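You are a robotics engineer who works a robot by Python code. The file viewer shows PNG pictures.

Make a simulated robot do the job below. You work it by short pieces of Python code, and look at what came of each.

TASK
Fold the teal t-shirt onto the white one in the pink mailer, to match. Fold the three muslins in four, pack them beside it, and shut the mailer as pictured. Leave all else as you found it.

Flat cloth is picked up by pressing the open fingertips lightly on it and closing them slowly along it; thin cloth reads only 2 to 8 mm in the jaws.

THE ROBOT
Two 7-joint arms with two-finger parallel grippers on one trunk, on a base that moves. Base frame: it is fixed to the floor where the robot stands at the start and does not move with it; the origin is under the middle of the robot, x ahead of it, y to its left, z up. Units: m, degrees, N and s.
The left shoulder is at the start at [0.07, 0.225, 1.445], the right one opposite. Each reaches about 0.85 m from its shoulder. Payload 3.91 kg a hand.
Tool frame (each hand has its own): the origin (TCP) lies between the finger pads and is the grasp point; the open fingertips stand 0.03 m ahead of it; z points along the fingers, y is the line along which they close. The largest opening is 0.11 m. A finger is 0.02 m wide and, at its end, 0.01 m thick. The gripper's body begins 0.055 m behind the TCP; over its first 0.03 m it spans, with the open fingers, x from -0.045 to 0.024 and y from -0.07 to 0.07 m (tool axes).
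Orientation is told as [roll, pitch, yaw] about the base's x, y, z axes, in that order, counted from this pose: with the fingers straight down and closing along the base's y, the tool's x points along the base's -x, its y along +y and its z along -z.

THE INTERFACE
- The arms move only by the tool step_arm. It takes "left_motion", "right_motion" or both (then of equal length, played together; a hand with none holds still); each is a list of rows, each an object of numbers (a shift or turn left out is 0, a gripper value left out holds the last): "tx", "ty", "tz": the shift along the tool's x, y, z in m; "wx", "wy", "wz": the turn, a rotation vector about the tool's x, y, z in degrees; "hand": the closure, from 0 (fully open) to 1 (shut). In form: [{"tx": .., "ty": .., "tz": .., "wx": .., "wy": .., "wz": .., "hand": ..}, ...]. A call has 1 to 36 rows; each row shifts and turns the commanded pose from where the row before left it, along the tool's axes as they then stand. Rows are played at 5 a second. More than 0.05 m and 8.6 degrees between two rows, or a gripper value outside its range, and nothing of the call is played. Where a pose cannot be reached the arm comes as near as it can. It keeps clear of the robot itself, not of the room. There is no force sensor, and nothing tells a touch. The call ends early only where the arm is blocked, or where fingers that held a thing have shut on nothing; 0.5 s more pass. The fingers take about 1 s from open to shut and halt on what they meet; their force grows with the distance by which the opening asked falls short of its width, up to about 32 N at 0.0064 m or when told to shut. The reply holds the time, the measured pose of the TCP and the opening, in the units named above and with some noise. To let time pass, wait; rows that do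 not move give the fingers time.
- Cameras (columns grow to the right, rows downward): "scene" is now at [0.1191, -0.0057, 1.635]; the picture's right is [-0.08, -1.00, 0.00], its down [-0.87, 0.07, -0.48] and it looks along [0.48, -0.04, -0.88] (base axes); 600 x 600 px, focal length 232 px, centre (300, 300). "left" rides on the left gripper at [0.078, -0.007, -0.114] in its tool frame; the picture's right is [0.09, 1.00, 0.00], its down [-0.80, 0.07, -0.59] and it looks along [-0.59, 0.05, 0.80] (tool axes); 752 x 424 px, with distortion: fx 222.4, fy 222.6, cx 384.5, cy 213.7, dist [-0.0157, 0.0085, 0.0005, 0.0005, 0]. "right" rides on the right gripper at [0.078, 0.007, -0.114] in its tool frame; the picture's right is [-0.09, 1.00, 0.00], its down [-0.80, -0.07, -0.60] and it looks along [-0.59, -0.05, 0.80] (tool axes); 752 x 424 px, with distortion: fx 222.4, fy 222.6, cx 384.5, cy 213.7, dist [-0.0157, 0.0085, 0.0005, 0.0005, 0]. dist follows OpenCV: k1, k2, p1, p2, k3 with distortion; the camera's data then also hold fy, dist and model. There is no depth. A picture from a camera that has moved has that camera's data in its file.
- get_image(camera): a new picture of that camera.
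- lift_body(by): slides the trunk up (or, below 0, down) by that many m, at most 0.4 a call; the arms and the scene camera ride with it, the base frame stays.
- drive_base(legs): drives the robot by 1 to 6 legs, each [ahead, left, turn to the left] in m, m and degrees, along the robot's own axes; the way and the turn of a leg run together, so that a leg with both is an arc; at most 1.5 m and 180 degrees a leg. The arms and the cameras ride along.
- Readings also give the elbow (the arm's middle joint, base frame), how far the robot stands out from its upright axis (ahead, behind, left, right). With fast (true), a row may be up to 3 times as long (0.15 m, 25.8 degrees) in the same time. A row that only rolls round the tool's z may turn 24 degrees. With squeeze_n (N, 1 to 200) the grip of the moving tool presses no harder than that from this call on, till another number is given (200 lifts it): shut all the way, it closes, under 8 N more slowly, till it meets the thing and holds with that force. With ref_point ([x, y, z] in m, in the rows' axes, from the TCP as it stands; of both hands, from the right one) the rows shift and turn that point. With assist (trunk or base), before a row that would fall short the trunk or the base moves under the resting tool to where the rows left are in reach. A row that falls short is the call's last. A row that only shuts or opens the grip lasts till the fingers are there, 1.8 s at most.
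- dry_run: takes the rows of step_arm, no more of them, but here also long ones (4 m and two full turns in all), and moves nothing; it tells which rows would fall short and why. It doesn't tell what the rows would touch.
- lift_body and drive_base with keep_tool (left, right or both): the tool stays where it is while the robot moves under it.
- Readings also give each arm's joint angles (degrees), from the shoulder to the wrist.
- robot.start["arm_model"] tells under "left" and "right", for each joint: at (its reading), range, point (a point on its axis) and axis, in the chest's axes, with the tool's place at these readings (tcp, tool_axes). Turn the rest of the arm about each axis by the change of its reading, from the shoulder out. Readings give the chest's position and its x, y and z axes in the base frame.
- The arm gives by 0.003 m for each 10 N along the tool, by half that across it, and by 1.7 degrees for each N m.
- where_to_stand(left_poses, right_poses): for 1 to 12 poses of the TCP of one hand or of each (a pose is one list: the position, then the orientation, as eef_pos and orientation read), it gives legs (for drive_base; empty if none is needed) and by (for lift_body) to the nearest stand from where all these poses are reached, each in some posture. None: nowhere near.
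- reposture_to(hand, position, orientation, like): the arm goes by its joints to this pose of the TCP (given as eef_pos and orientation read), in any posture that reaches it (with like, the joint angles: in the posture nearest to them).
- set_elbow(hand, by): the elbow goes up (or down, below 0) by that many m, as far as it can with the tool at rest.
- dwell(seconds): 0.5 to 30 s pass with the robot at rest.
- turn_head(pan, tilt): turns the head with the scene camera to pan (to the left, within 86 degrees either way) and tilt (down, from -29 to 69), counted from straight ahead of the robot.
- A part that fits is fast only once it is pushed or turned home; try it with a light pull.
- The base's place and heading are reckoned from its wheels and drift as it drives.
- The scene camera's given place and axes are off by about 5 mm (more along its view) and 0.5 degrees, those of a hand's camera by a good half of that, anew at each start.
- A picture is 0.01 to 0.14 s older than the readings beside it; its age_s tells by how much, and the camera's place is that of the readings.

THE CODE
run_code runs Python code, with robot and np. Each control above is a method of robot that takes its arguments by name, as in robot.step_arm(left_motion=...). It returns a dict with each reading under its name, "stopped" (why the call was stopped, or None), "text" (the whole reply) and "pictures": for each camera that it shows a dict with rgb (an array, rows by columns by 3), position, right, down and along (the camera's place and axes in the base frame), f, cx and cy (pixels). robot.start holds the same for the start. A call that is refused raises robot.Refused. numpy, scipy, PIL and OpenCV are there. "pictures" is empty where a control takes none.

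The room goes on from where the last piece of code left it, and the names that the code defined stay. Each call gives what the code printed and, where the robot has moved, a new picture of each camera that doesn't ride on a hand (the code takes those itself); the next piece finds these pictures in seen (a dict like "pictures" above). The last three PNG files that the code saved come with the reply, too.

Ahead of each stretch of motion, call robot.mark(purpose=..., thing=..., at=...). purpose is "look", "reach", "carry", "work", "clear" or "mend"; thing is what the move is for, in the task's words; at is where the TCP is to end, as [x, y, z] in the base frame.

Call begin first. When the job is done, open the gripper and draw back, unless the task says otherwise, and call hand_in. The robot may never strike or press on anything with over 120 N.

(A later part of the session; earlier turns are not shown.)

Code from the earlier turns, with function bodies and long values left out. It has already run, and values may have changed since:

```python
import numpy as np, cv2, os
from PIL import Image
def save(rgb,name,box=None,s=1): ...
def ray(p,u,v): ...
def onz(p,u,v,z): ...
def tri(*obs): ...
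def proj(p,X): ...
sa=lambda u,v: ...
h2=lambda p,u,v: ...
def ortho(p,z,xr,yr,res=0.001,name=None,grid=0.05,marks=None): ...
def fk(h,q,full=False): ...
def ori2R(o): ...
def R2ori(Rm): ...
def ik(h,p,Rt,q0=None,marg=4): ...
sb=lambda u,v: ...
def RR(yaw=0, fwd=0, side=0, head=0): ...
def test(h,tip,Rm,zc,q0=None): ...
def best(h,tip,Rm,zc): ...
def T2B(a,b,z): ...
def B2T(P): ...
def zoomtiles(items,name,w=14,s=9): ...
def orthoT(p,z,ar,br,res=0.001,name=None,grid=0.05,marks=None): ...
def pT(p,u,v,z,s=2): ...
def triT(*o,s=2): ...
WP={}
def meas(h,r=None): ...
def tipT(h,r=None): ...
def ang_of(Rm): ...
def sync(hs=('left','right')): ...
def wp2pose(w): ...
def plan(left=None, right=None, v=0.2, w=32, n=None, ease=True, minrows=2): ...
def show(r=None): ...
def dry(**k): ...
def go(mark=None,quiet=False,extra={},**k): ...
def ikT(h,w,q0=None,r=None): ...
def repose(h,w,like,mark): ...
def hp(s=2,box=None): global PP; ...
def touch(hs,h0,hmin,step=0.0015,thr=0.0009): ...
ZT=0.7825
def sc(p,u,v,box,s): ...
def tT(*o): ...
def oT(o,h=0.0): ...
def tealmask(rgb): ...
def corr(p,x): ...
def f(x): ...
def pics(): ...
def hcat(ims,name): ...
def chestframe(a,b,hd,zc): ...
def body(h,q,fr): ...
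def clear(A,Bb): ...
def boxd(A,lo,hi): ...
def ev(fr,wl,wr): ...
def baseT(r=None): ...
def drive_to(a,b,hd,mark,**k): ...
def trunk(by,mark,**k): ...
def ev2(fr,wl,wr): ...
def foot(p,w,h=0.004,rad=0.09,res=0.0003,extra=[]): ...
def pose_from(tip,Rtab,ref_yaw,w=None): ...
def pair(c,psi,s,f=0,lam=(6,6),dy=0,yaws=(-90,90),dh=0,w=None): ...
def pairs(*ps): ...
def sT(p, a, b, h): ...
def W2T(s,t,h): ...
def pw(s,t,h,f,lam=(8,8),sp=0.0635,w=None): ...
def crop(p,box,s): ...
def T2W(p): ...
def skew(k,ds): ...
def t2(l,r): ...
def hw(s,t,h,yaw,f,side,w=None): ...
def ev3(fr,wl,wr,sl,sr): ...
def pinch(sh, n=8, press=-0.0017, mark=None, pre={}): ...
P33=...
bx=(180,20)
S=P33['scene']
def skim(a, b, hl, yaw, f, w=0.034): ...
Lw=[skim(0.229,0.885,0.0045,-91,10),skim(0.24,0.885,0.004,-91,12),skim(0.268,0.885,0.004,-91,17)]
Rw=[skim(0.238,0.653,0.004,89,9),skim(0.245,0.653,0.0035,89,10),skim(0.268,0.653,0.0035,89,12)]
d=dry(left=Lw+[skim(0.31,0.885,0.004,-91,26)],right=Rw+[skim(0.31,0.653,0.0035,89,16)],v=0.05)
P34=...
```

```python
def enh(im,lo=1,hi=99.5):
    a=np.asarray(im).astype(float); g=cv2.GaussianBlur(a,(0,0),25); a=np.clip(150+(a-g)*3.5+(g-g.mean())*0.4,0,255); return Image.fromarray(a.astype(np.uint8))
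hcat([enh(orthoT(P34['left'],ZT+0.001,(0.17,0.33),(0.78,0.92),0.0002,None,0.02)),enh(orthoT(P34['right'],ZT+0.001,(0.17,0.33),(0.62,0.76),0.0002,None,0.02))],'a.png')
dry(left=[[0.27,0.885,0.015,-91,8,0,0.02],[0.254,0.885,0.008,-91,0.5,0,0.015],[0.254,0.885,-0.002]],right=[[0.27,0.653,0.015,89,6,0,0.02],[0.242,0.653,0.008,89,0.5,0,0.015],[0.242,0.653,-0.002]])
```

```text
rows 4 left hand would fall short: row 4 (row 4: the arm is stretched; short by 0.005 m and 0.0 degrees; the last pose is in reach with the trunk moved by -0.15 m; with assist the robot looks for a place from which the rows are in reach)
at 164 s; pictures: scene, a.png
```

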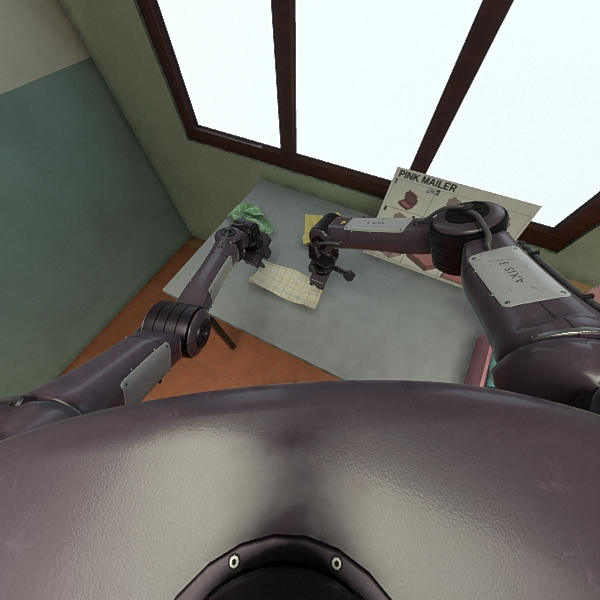

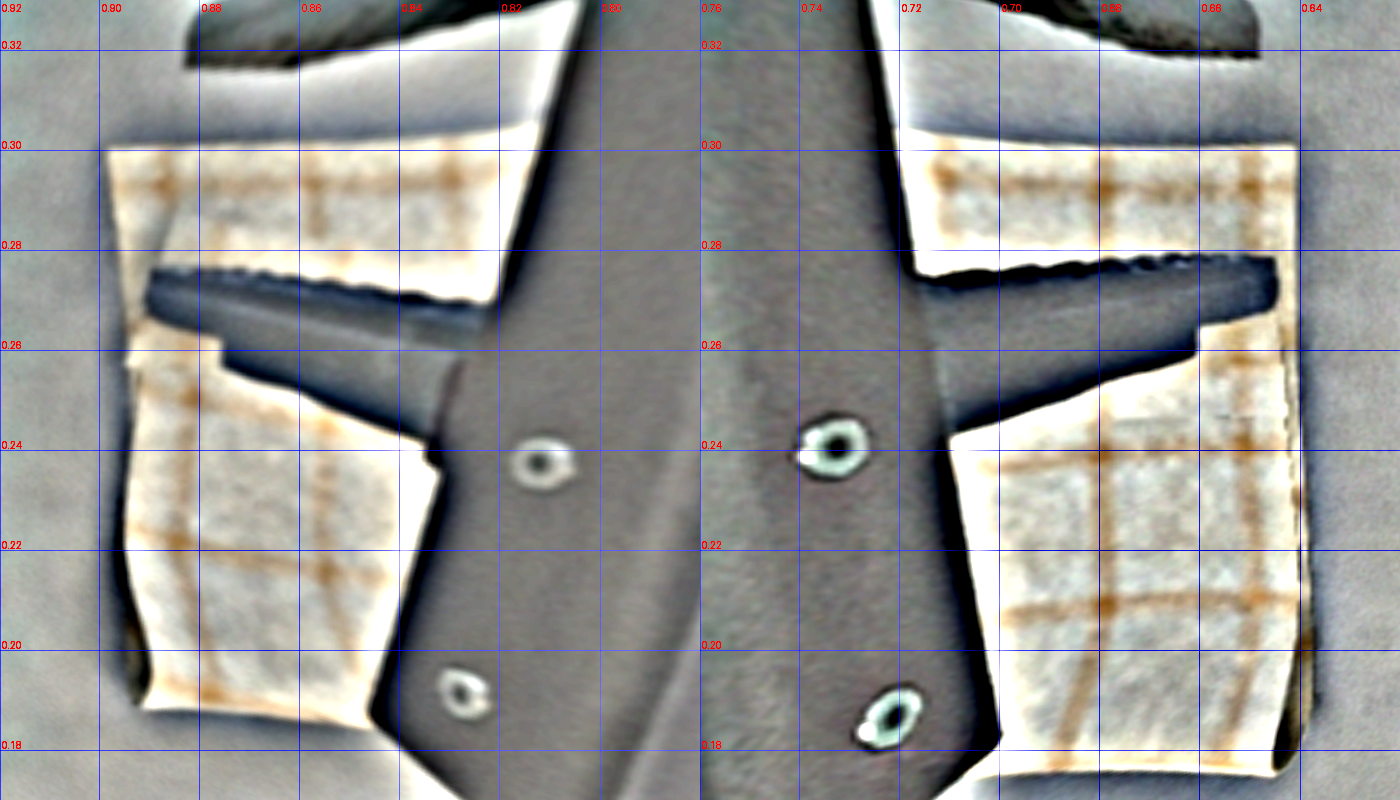

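```python
show()
P=pics()
print(P.keys())
import inspect
```

```text
L tip [0.2927 0.8843 0.0107] cmd [0.2938 0.885  0.0119] ang [-91.3  17.    0.1] w 0.0339 q [ 43  -5 -12  34 -17 -59 -91]
R tip [0.2939 0.6523 0.0075] cmd [0.2944 0.653  0.0091] ang [89.1 11.8  0.1] w 0.0339 q [  75   15 -113   62  -56  -13   79]
t 164.2 chest [0.1234, 0.4661, 1.3134] stopped None
dict_keys(['scene', 'left', 'right'])
<lambda> (p, u, v)
at 164 s; pictures: none, as the robot has not moved
```

```python
P=hp(2)
save(P['scene']['rgb'],'s.png',None,2)
```

```text
at 164 s; pictures: l.png, r.png, s.png
```

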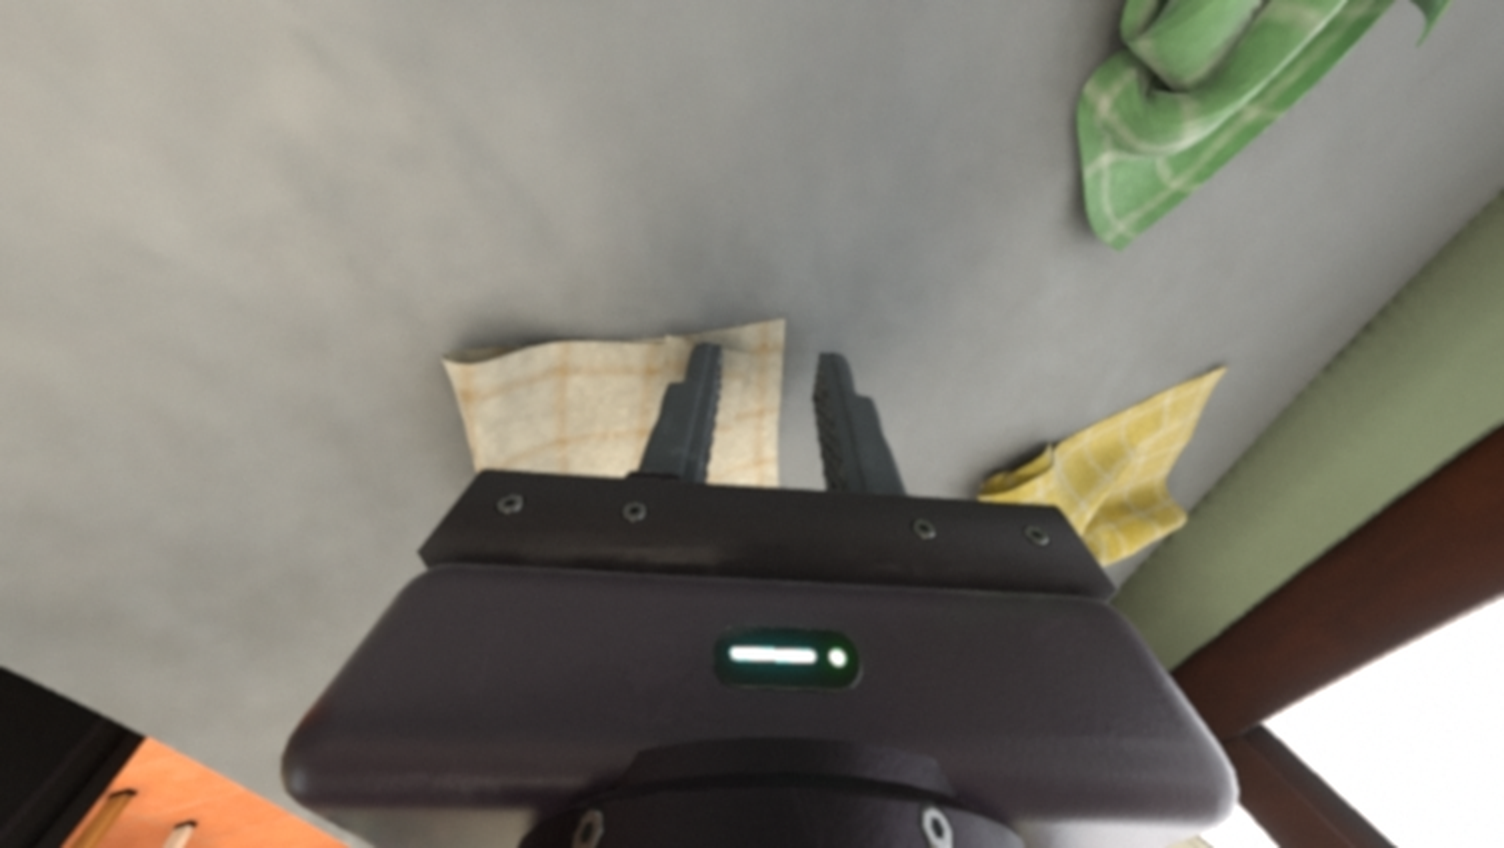

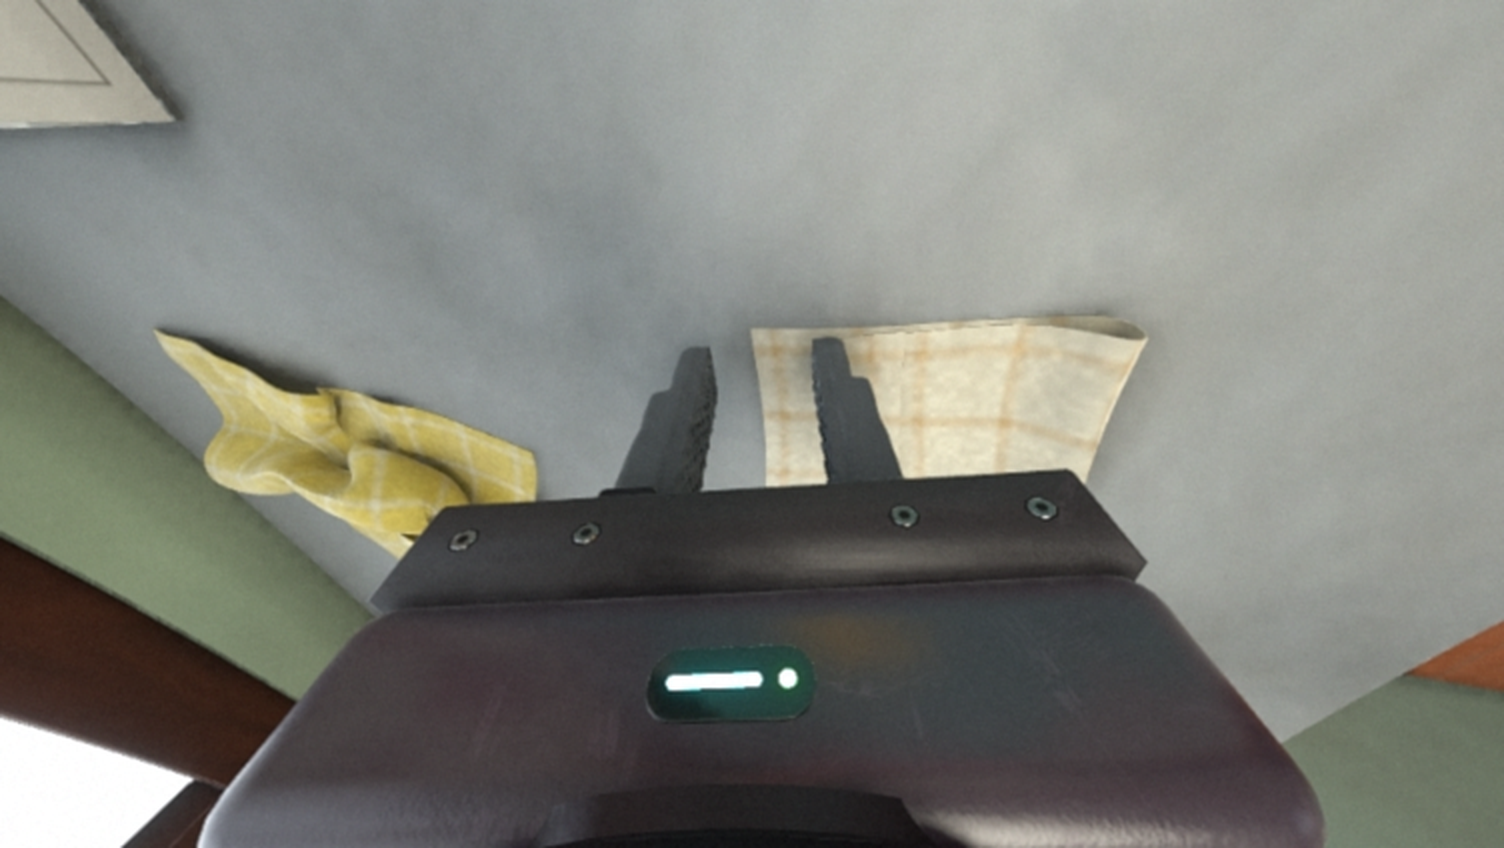

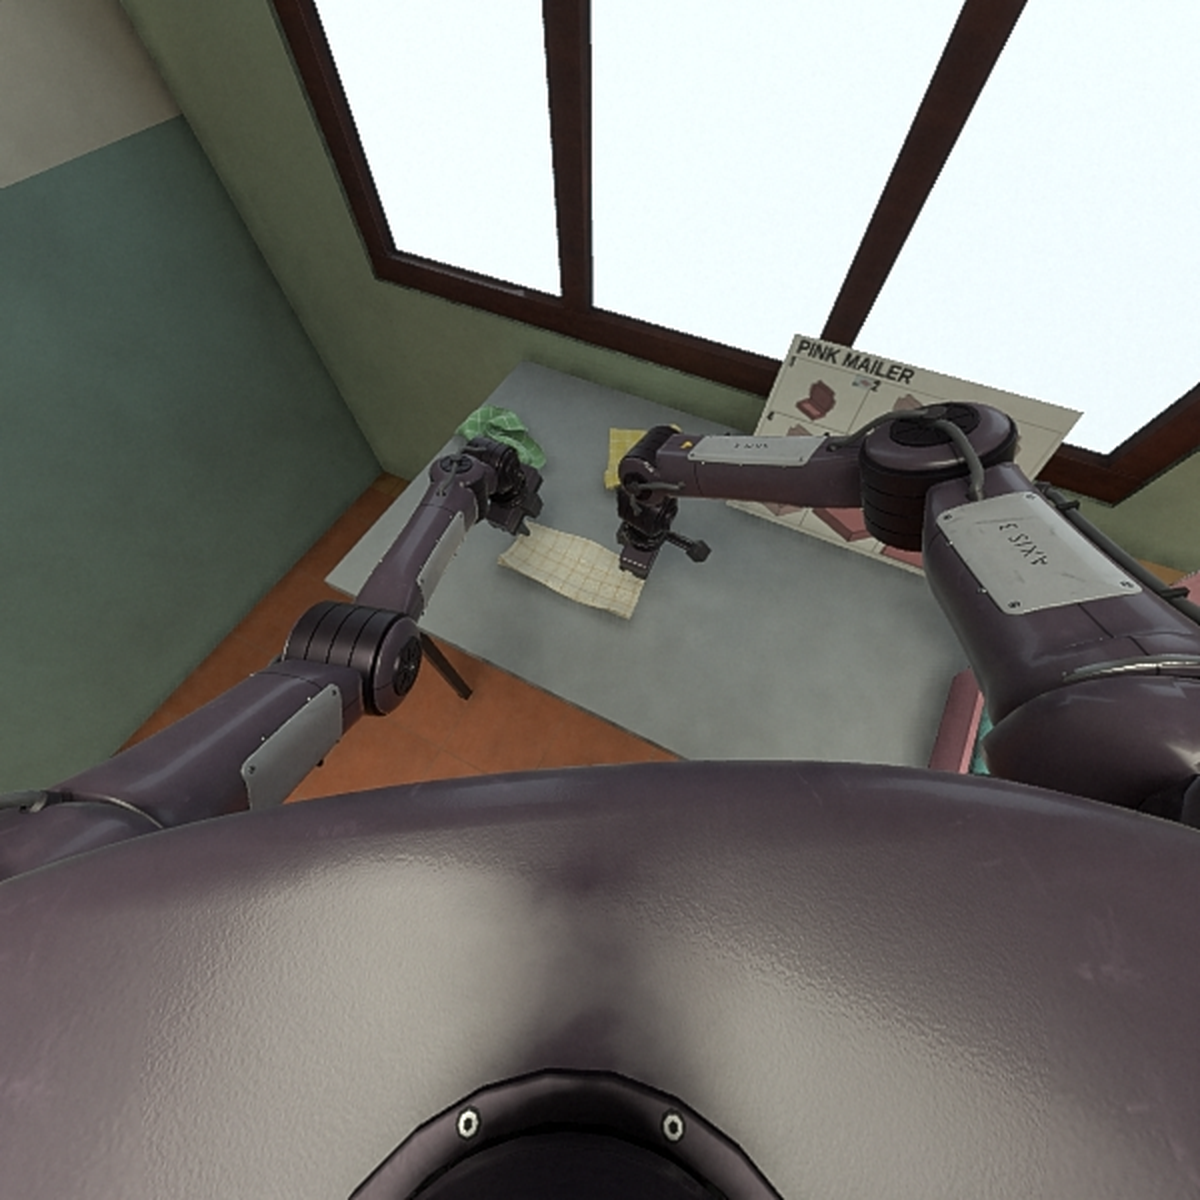

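```python
def avg(cam,n=6):
    ims=[robot.get_image(camera=cam)['pictures'][cam] for i in range(n)]
    p=dict(ims[-1]); p['rgb']=np.mean([i['rgb'].astype(float) for i in ims],0).astype(np.uint8); return p
try:
    L=avg('left');R=avg('right')
except Exception as e:
    print(e); L=P['left'];R=P['right']
save(enh(L['rgb'][140:250,210:410]),'l.png',None,7)
save(enh(R['rgb'][140:250,370:590]),'r.png',None,7)
save(P['scene']['rgb'],'s.png',(235,245,335,320),10)
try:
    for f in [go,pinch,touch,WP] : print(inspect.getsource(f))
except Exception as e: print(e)
```

```text
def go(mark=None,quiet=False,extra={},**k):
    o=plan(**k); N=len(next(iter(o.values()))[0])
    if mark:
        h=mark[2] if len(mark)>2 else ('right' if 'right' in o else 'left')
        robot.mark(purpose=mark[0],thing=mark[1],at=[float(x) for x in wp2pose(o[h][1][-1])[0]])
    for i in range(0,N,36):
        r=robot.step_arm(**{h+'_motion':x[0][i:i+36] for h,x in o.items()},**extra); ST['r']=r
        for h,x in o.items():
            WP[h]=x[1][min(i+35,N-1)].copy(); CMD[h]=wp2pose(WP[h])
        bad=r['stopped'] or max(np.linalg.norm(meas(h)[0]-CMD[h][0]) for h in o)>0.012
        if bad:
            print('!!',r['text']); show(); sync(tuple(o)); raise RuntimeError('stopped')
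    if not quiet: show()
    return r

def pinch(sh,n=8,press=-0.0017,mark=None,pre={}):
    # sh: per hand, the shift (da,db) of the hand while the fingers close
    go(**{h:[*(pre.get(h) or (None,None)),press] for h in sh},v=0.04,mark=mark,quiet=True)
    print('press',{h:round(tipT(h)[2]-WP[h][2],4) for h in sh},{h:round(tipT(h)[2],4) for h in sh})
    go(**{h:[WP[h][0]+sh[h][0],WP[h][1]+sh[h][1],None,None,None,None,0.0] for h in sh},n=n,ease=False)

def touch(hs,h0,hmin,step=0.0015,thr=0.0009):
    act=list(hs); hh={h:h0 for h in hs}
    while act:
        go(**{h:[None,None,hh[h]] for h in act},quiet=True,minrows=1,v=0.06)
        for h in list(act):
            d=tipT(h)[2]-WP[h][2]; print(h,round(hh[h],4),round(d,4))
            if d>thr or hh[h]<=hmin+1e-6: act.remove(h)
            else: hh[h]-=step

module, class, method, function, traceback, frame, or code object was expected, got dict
at 164 s; pictures: l.png, r.png, s.png
```

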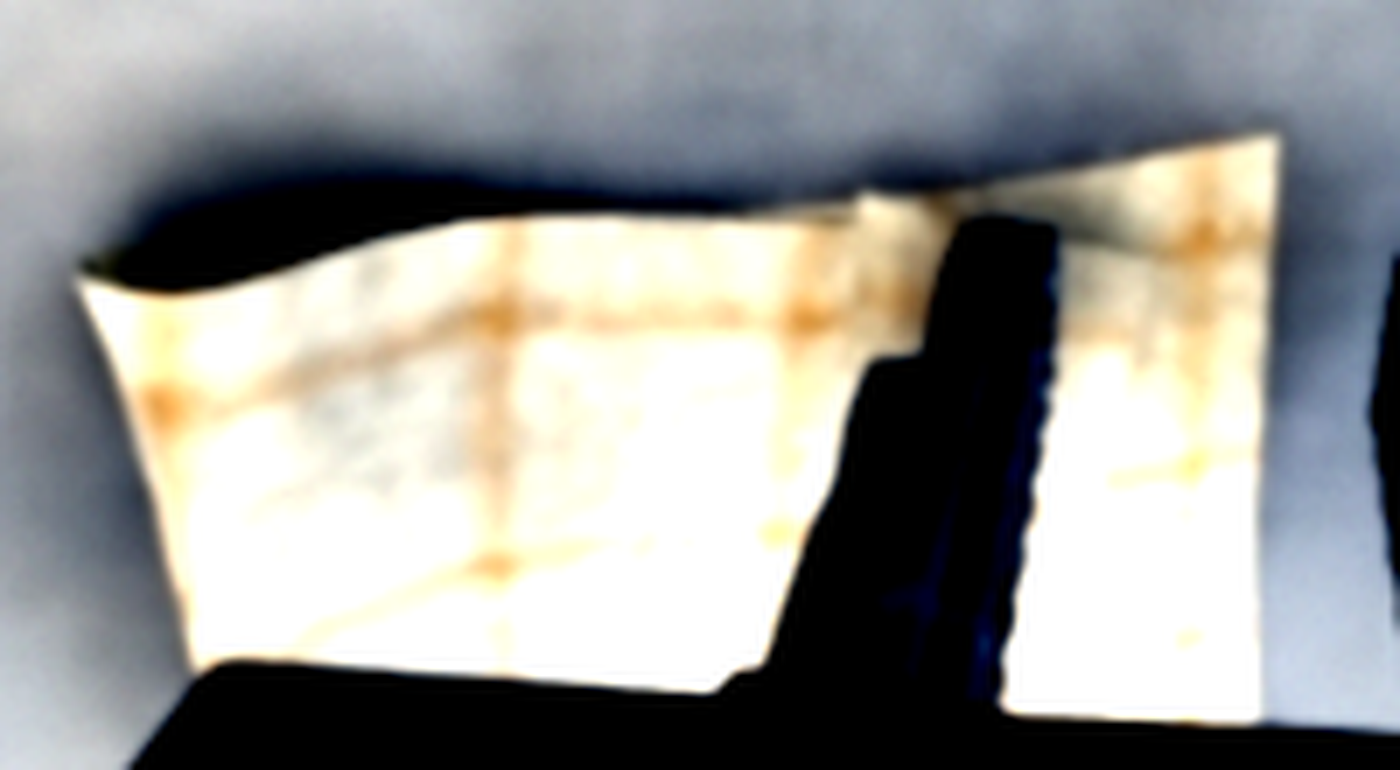

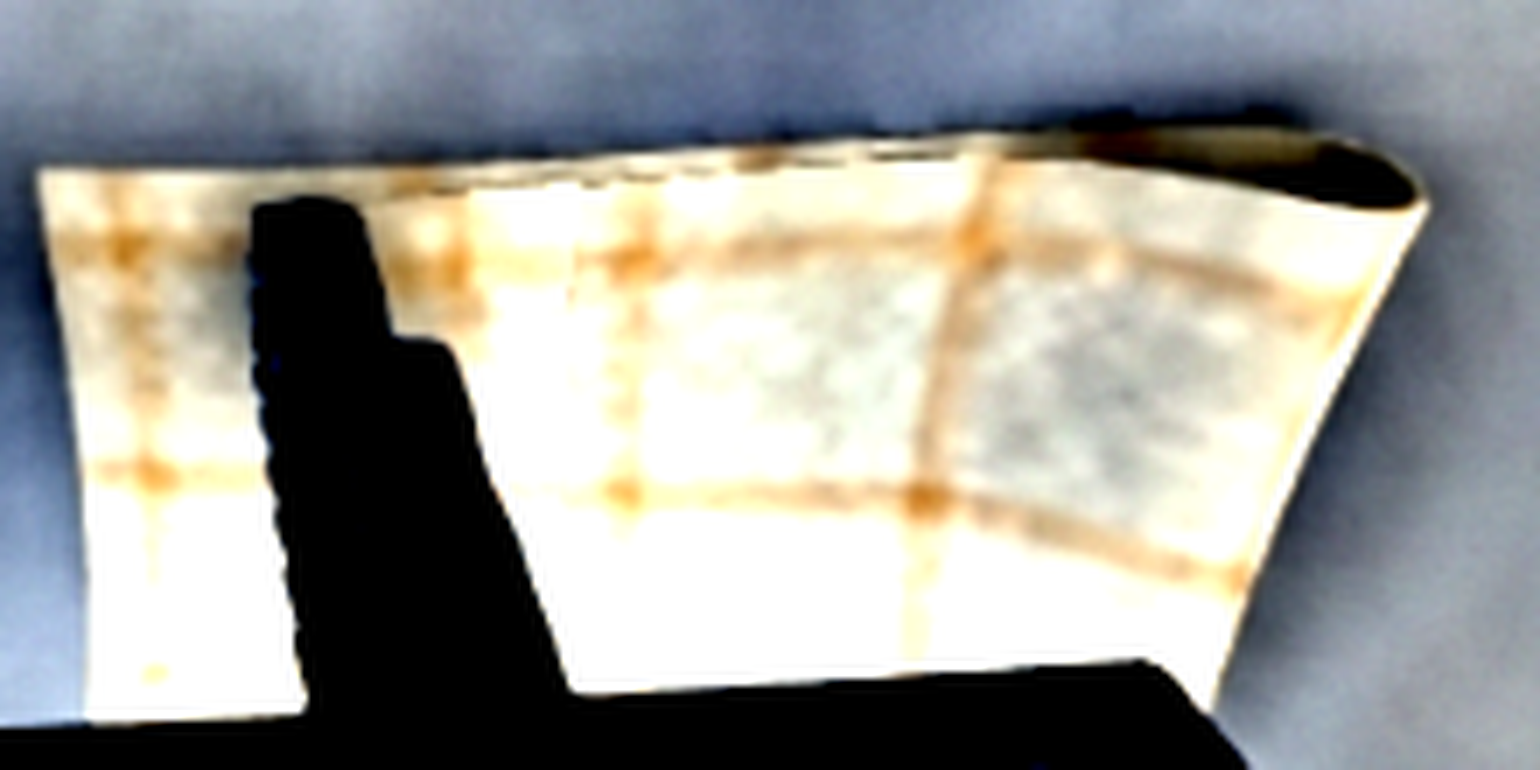

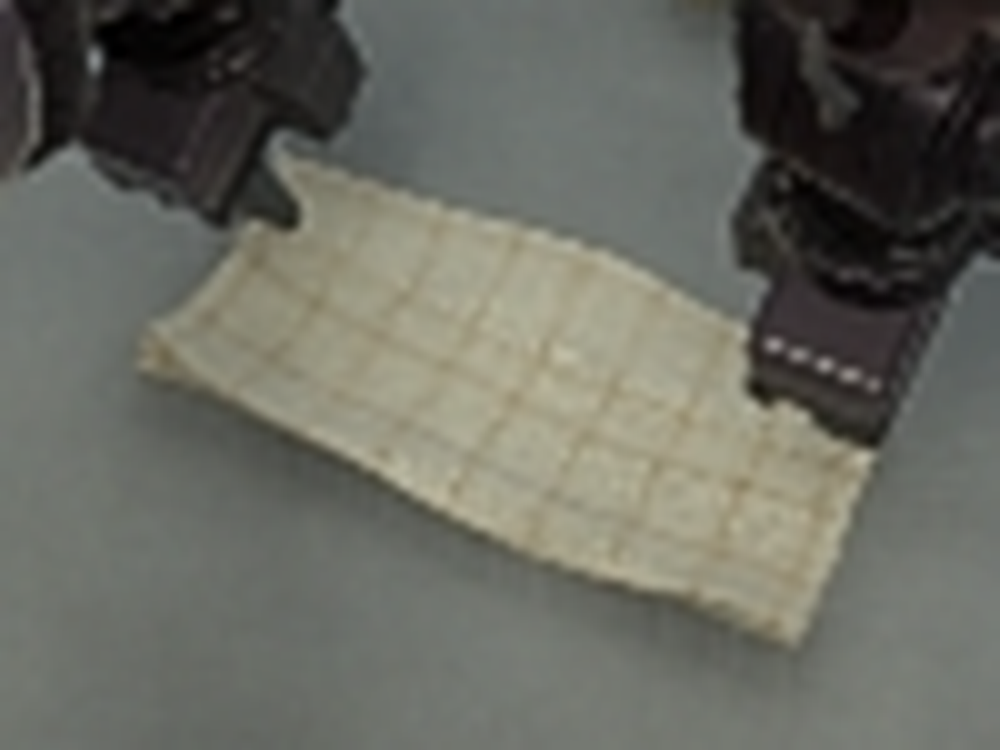

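```python
from PIL import Image
def st(im,lo,hi):
    x=(im.astype(float)-np.array(lo))/(np.array(hi)-np.array(lo)); return (np.clip(x,0,1)*255).astype(np.uint8)
def avgf(cam,n=8):
    ims=[robot.get_image(camera=cam)['pictures'][cam] for i in range(n)]
    p=dict(ims[-1]); p['f32']=np.mean([i['rgb'].astype(float) for i in ims],0); p['rgb']=p['f32'].round().astype(np.uint8); return p
L=avgf('left');R=avgf('right');S=avgf('scene',16)
def autost(im,mask_thr=110,lo=3,hi=99.9):
    m=im.mean(2)>mask_thr
    l=np.percentile(im[m],lo,axis=0); h=np.percentile(im[m],hi,axis=0)
    return st(im,l,h)
save(autost(L['f32'][150:250,300:410],130),'l.png',None,10)
save(autost(R['f32'][150:250,370:500],130),'r.png',None,10)
save(autost(S['f32'][250:315,240:330],100),'s.png',None,14)
print(L['f32'][200,330],R['f32'][200,470],S['f32'][285,285])
```

```text
[151.375 143.125 123.875] [241.375 235.75  206.125] [162.875 155.875 128.5  ]
at 164 s; pictures: l.png, r.png, s.png
```

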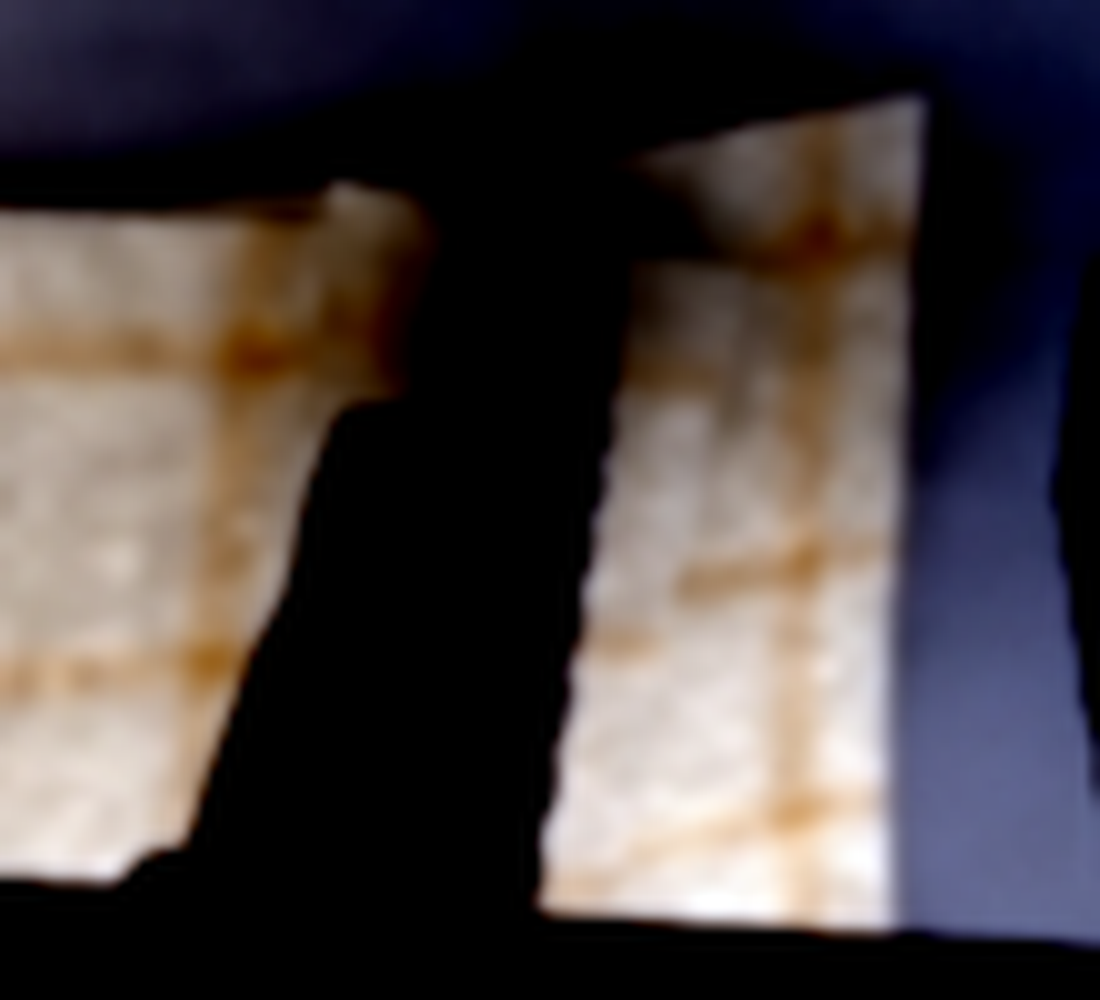

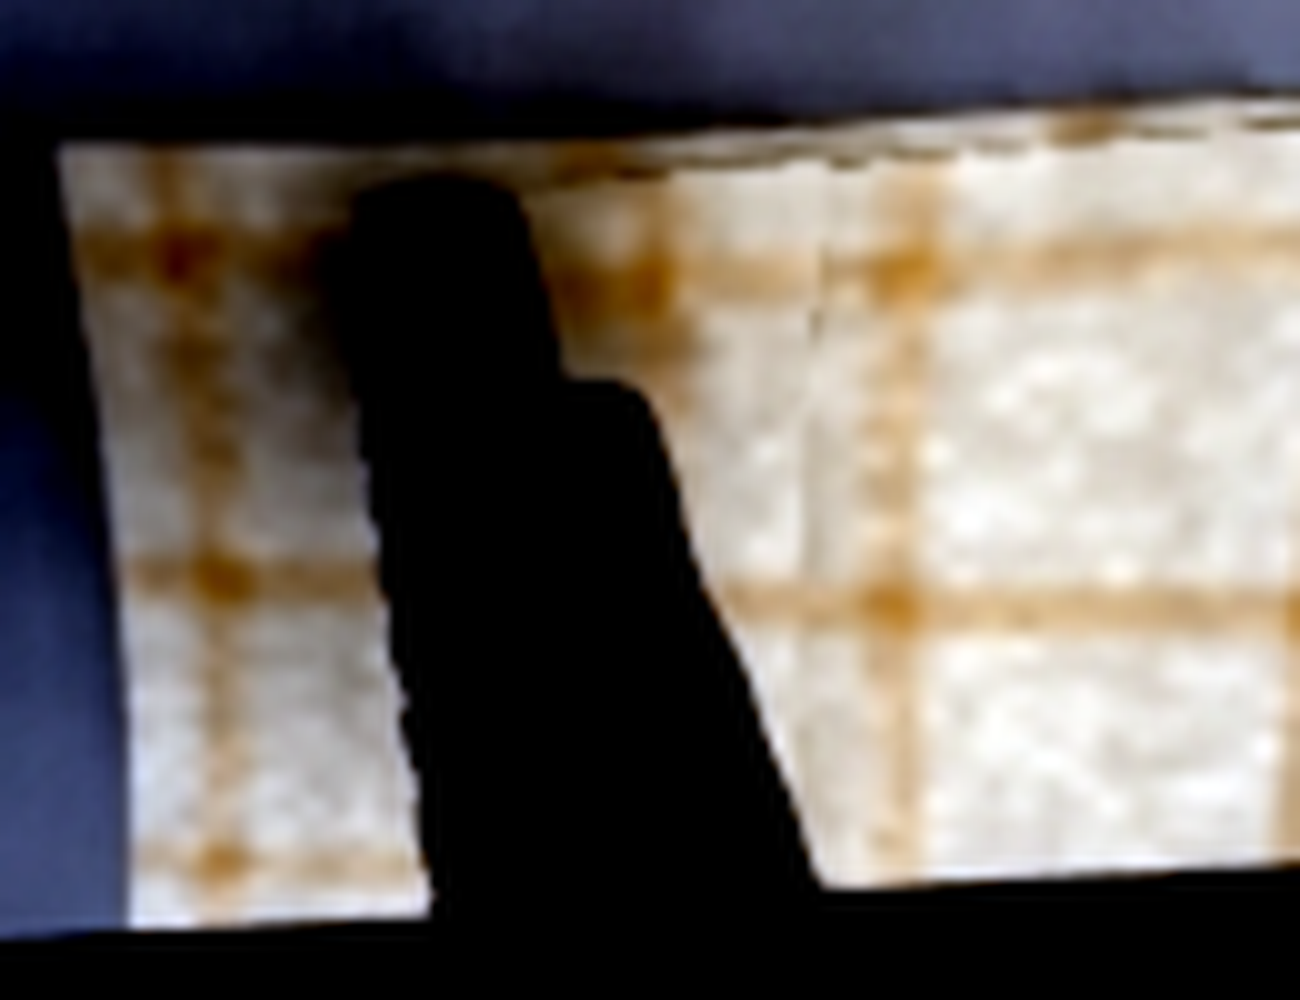

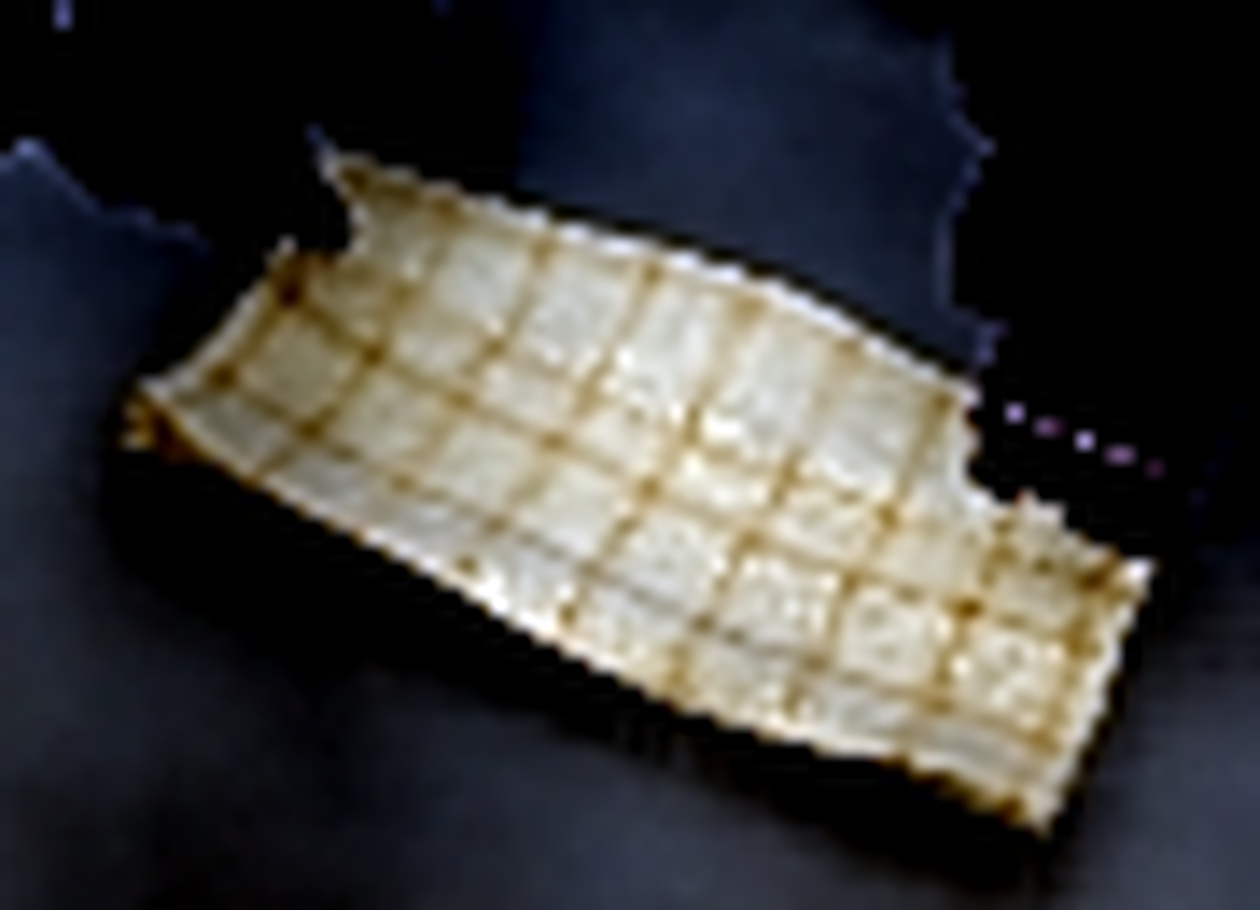

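```python
print('R free edge',oT((R,451.5,168),0.003),oT((R,450.5,205),0.003),'corner',oT((R,376,164.5),0.001))
print('L free edge',oT((L,333,168.5),0.003),'apex',oT((L,375,177),0.003),oT((L,368,208),0.003),'corner',oT((L,392.5,159.5),0.001))
```

```text
R free edge [0.2472 0.6434 0.003 ] [0.2458 0.6737 0.003 ] corner [0.3002 0.6414 0.001 ]
L free edge [0.257 0.895 0.003] apex [0.2873 0.8859 0.003 ] [0.2826 0.8583 0.003 ] corner [0.3007 0.8981 0.001 ]
at 164 s; pictures: none, as the robot has not moved
```

```python
trunk(-0.045,('reach','cream muslin'),keep_tool='both')
k=dict(left=[[0.277,0.884,0.012,-91,8,0,0.024],[0.2535,0.883,0.007,-91,0.5,0,0.015]],
       right=[[0.272,0.654,0.011,89,6,0,0.024],[0.2425,0.655,0.007,89,0.5,0,0.015]])
d=dry(**k,v=0.08)
if 'every row' in d['text']:
    go(**k,v=0.08,mark=('reach','cream muslin'))
    P=hp(2)
```

```text
L tip [0.2932 0.8844 0.0109] cmd [0.2932 0.8844 0.0109] ang [-91.3  16.9   0.1] w 0.0339 q [ 40  -5 -10  46 -21 -68 -88]
R tip [0.2941 0.6522 0.0078] cmd [0.2941 0.6522 0.0078] ang [89.1 11.9  0.1] w 0.0339 q [  80   19 -111   70  -62  -13   82]
t 165.4 chest [0.1236, 0.4661, 1.2678] stopped None
rows 5 every row is in reach
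L tip [0.2532 0.8825 0.0066] cmd [0.2535 0.883  0.007 ] ang [-90.7   0.5  -0.3] w 0.014 q [ 47  -7 -10  35 -20 -81 -88]
R tip [0.2421 0.6551 0.0068] cmd [0.2425 0.655  0.007 ] ang [89.1  0.9 -0. ] w 0.0164 q [  78   19 -107   70  -66   -5   82]
t 167.1 chest [0.1236, 0.466, 1.2684] stopped None
at 167 s; pictures: scene, l.png, r.png
```

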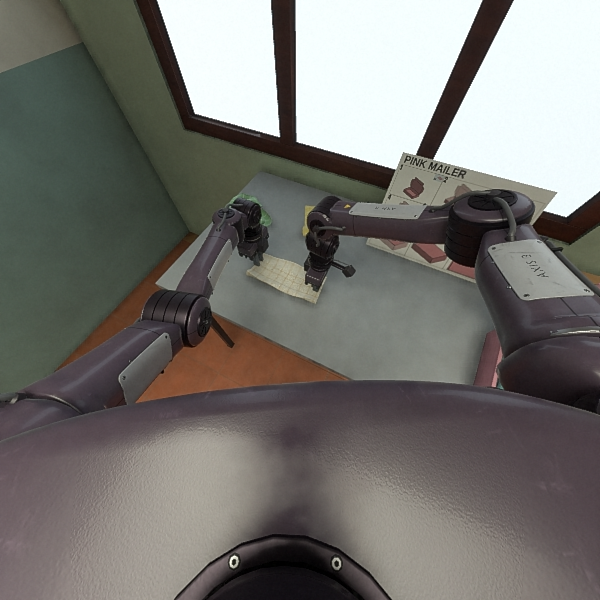

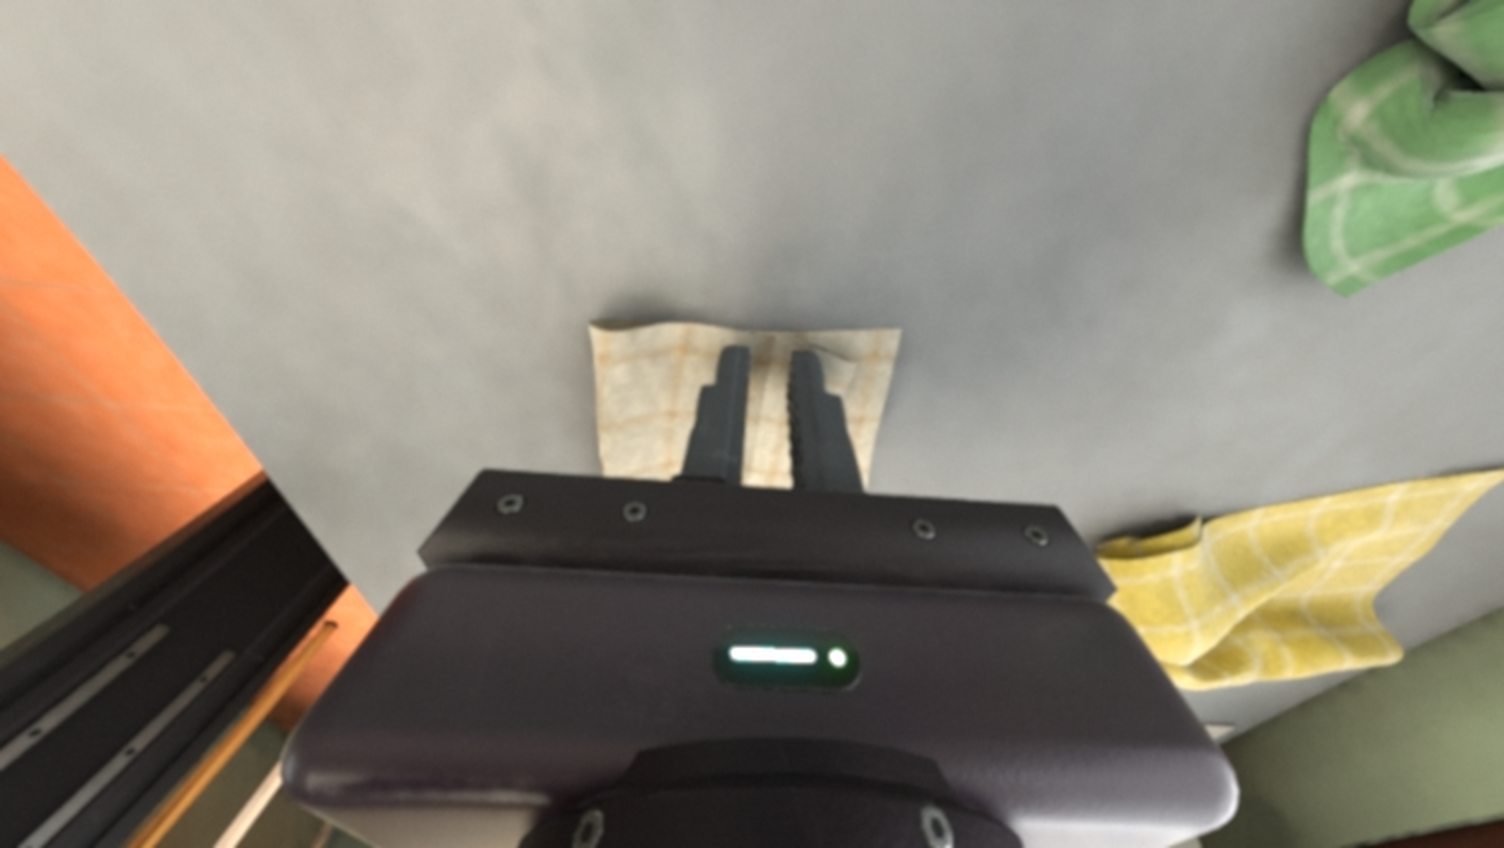

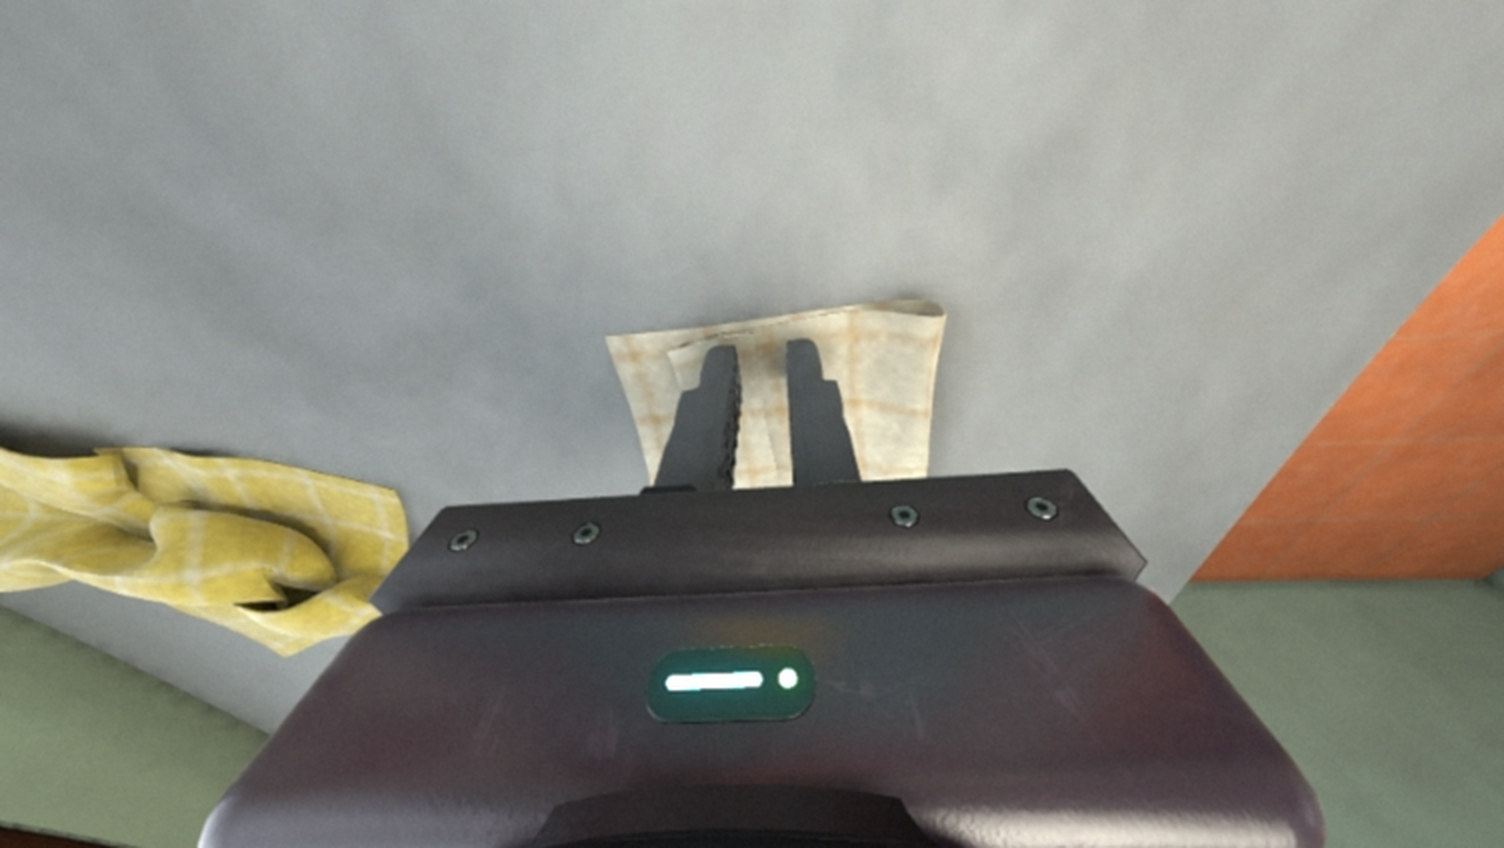

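```python
go(left=[None,None,-0.0015],right=[None,None,-0.0015],v=0.04,mark=('work','cream muslin'))
go(left=[None,None,None,None,None,None,0.05],right=[None,None,None,None,None,None,0.05],n=6,ease=False)
def zoom2(bl=(260,130,500,255),br=(260,130,500,255),s=6,n=3):
    global L,R
    L=avgf('left',n);R=avgf('right',n)
    save(L['rgb'],'l.png',bl,s); save(R['rgb'],'r.png',br,s)
zoom2()
```

```text
L tip [2.537e-01 8.829e-01 3.000e-04] cmd [ 0.2535  0.883  -0.0015] ang [-90.8   0.7  -0.2] w 0.014 q [ 48  -7 -10  32 -20 -79 -88]
R tip [ 2.423e-01  6.552e-01 -1.000e-04] cmd [ 0.2425  0.655  -0.0015] ang [89.   0.7 -0.1] w 0.0144 q [  77   18 -108   68  -65   -4   81]
t 168.4 chest [0.1226, 0.4654, 1.2685] stopped None
L tip [2.539e-01 8.831e-01 3.000e-04] cmd [ 0.2535  0.883  -0.0015] ang [-90.9   0.6  -0.2] w 0.0495 q [ 48  -7 -10  32 -20 -79 -88]
R tip [ 2.426e-01  6.550e-01 -2.000e-04] cmd [ 0.2425  0.655  -0.0015] ang [88.8  0.6 -0. ] w 0.0499 q [  77   18 -108   69  -65   -5   82]
t 171.6 chest [0.1229, 0.4656, 1.2684] stopped None
at 172 s; pictures: scene, l.png, r.png
```

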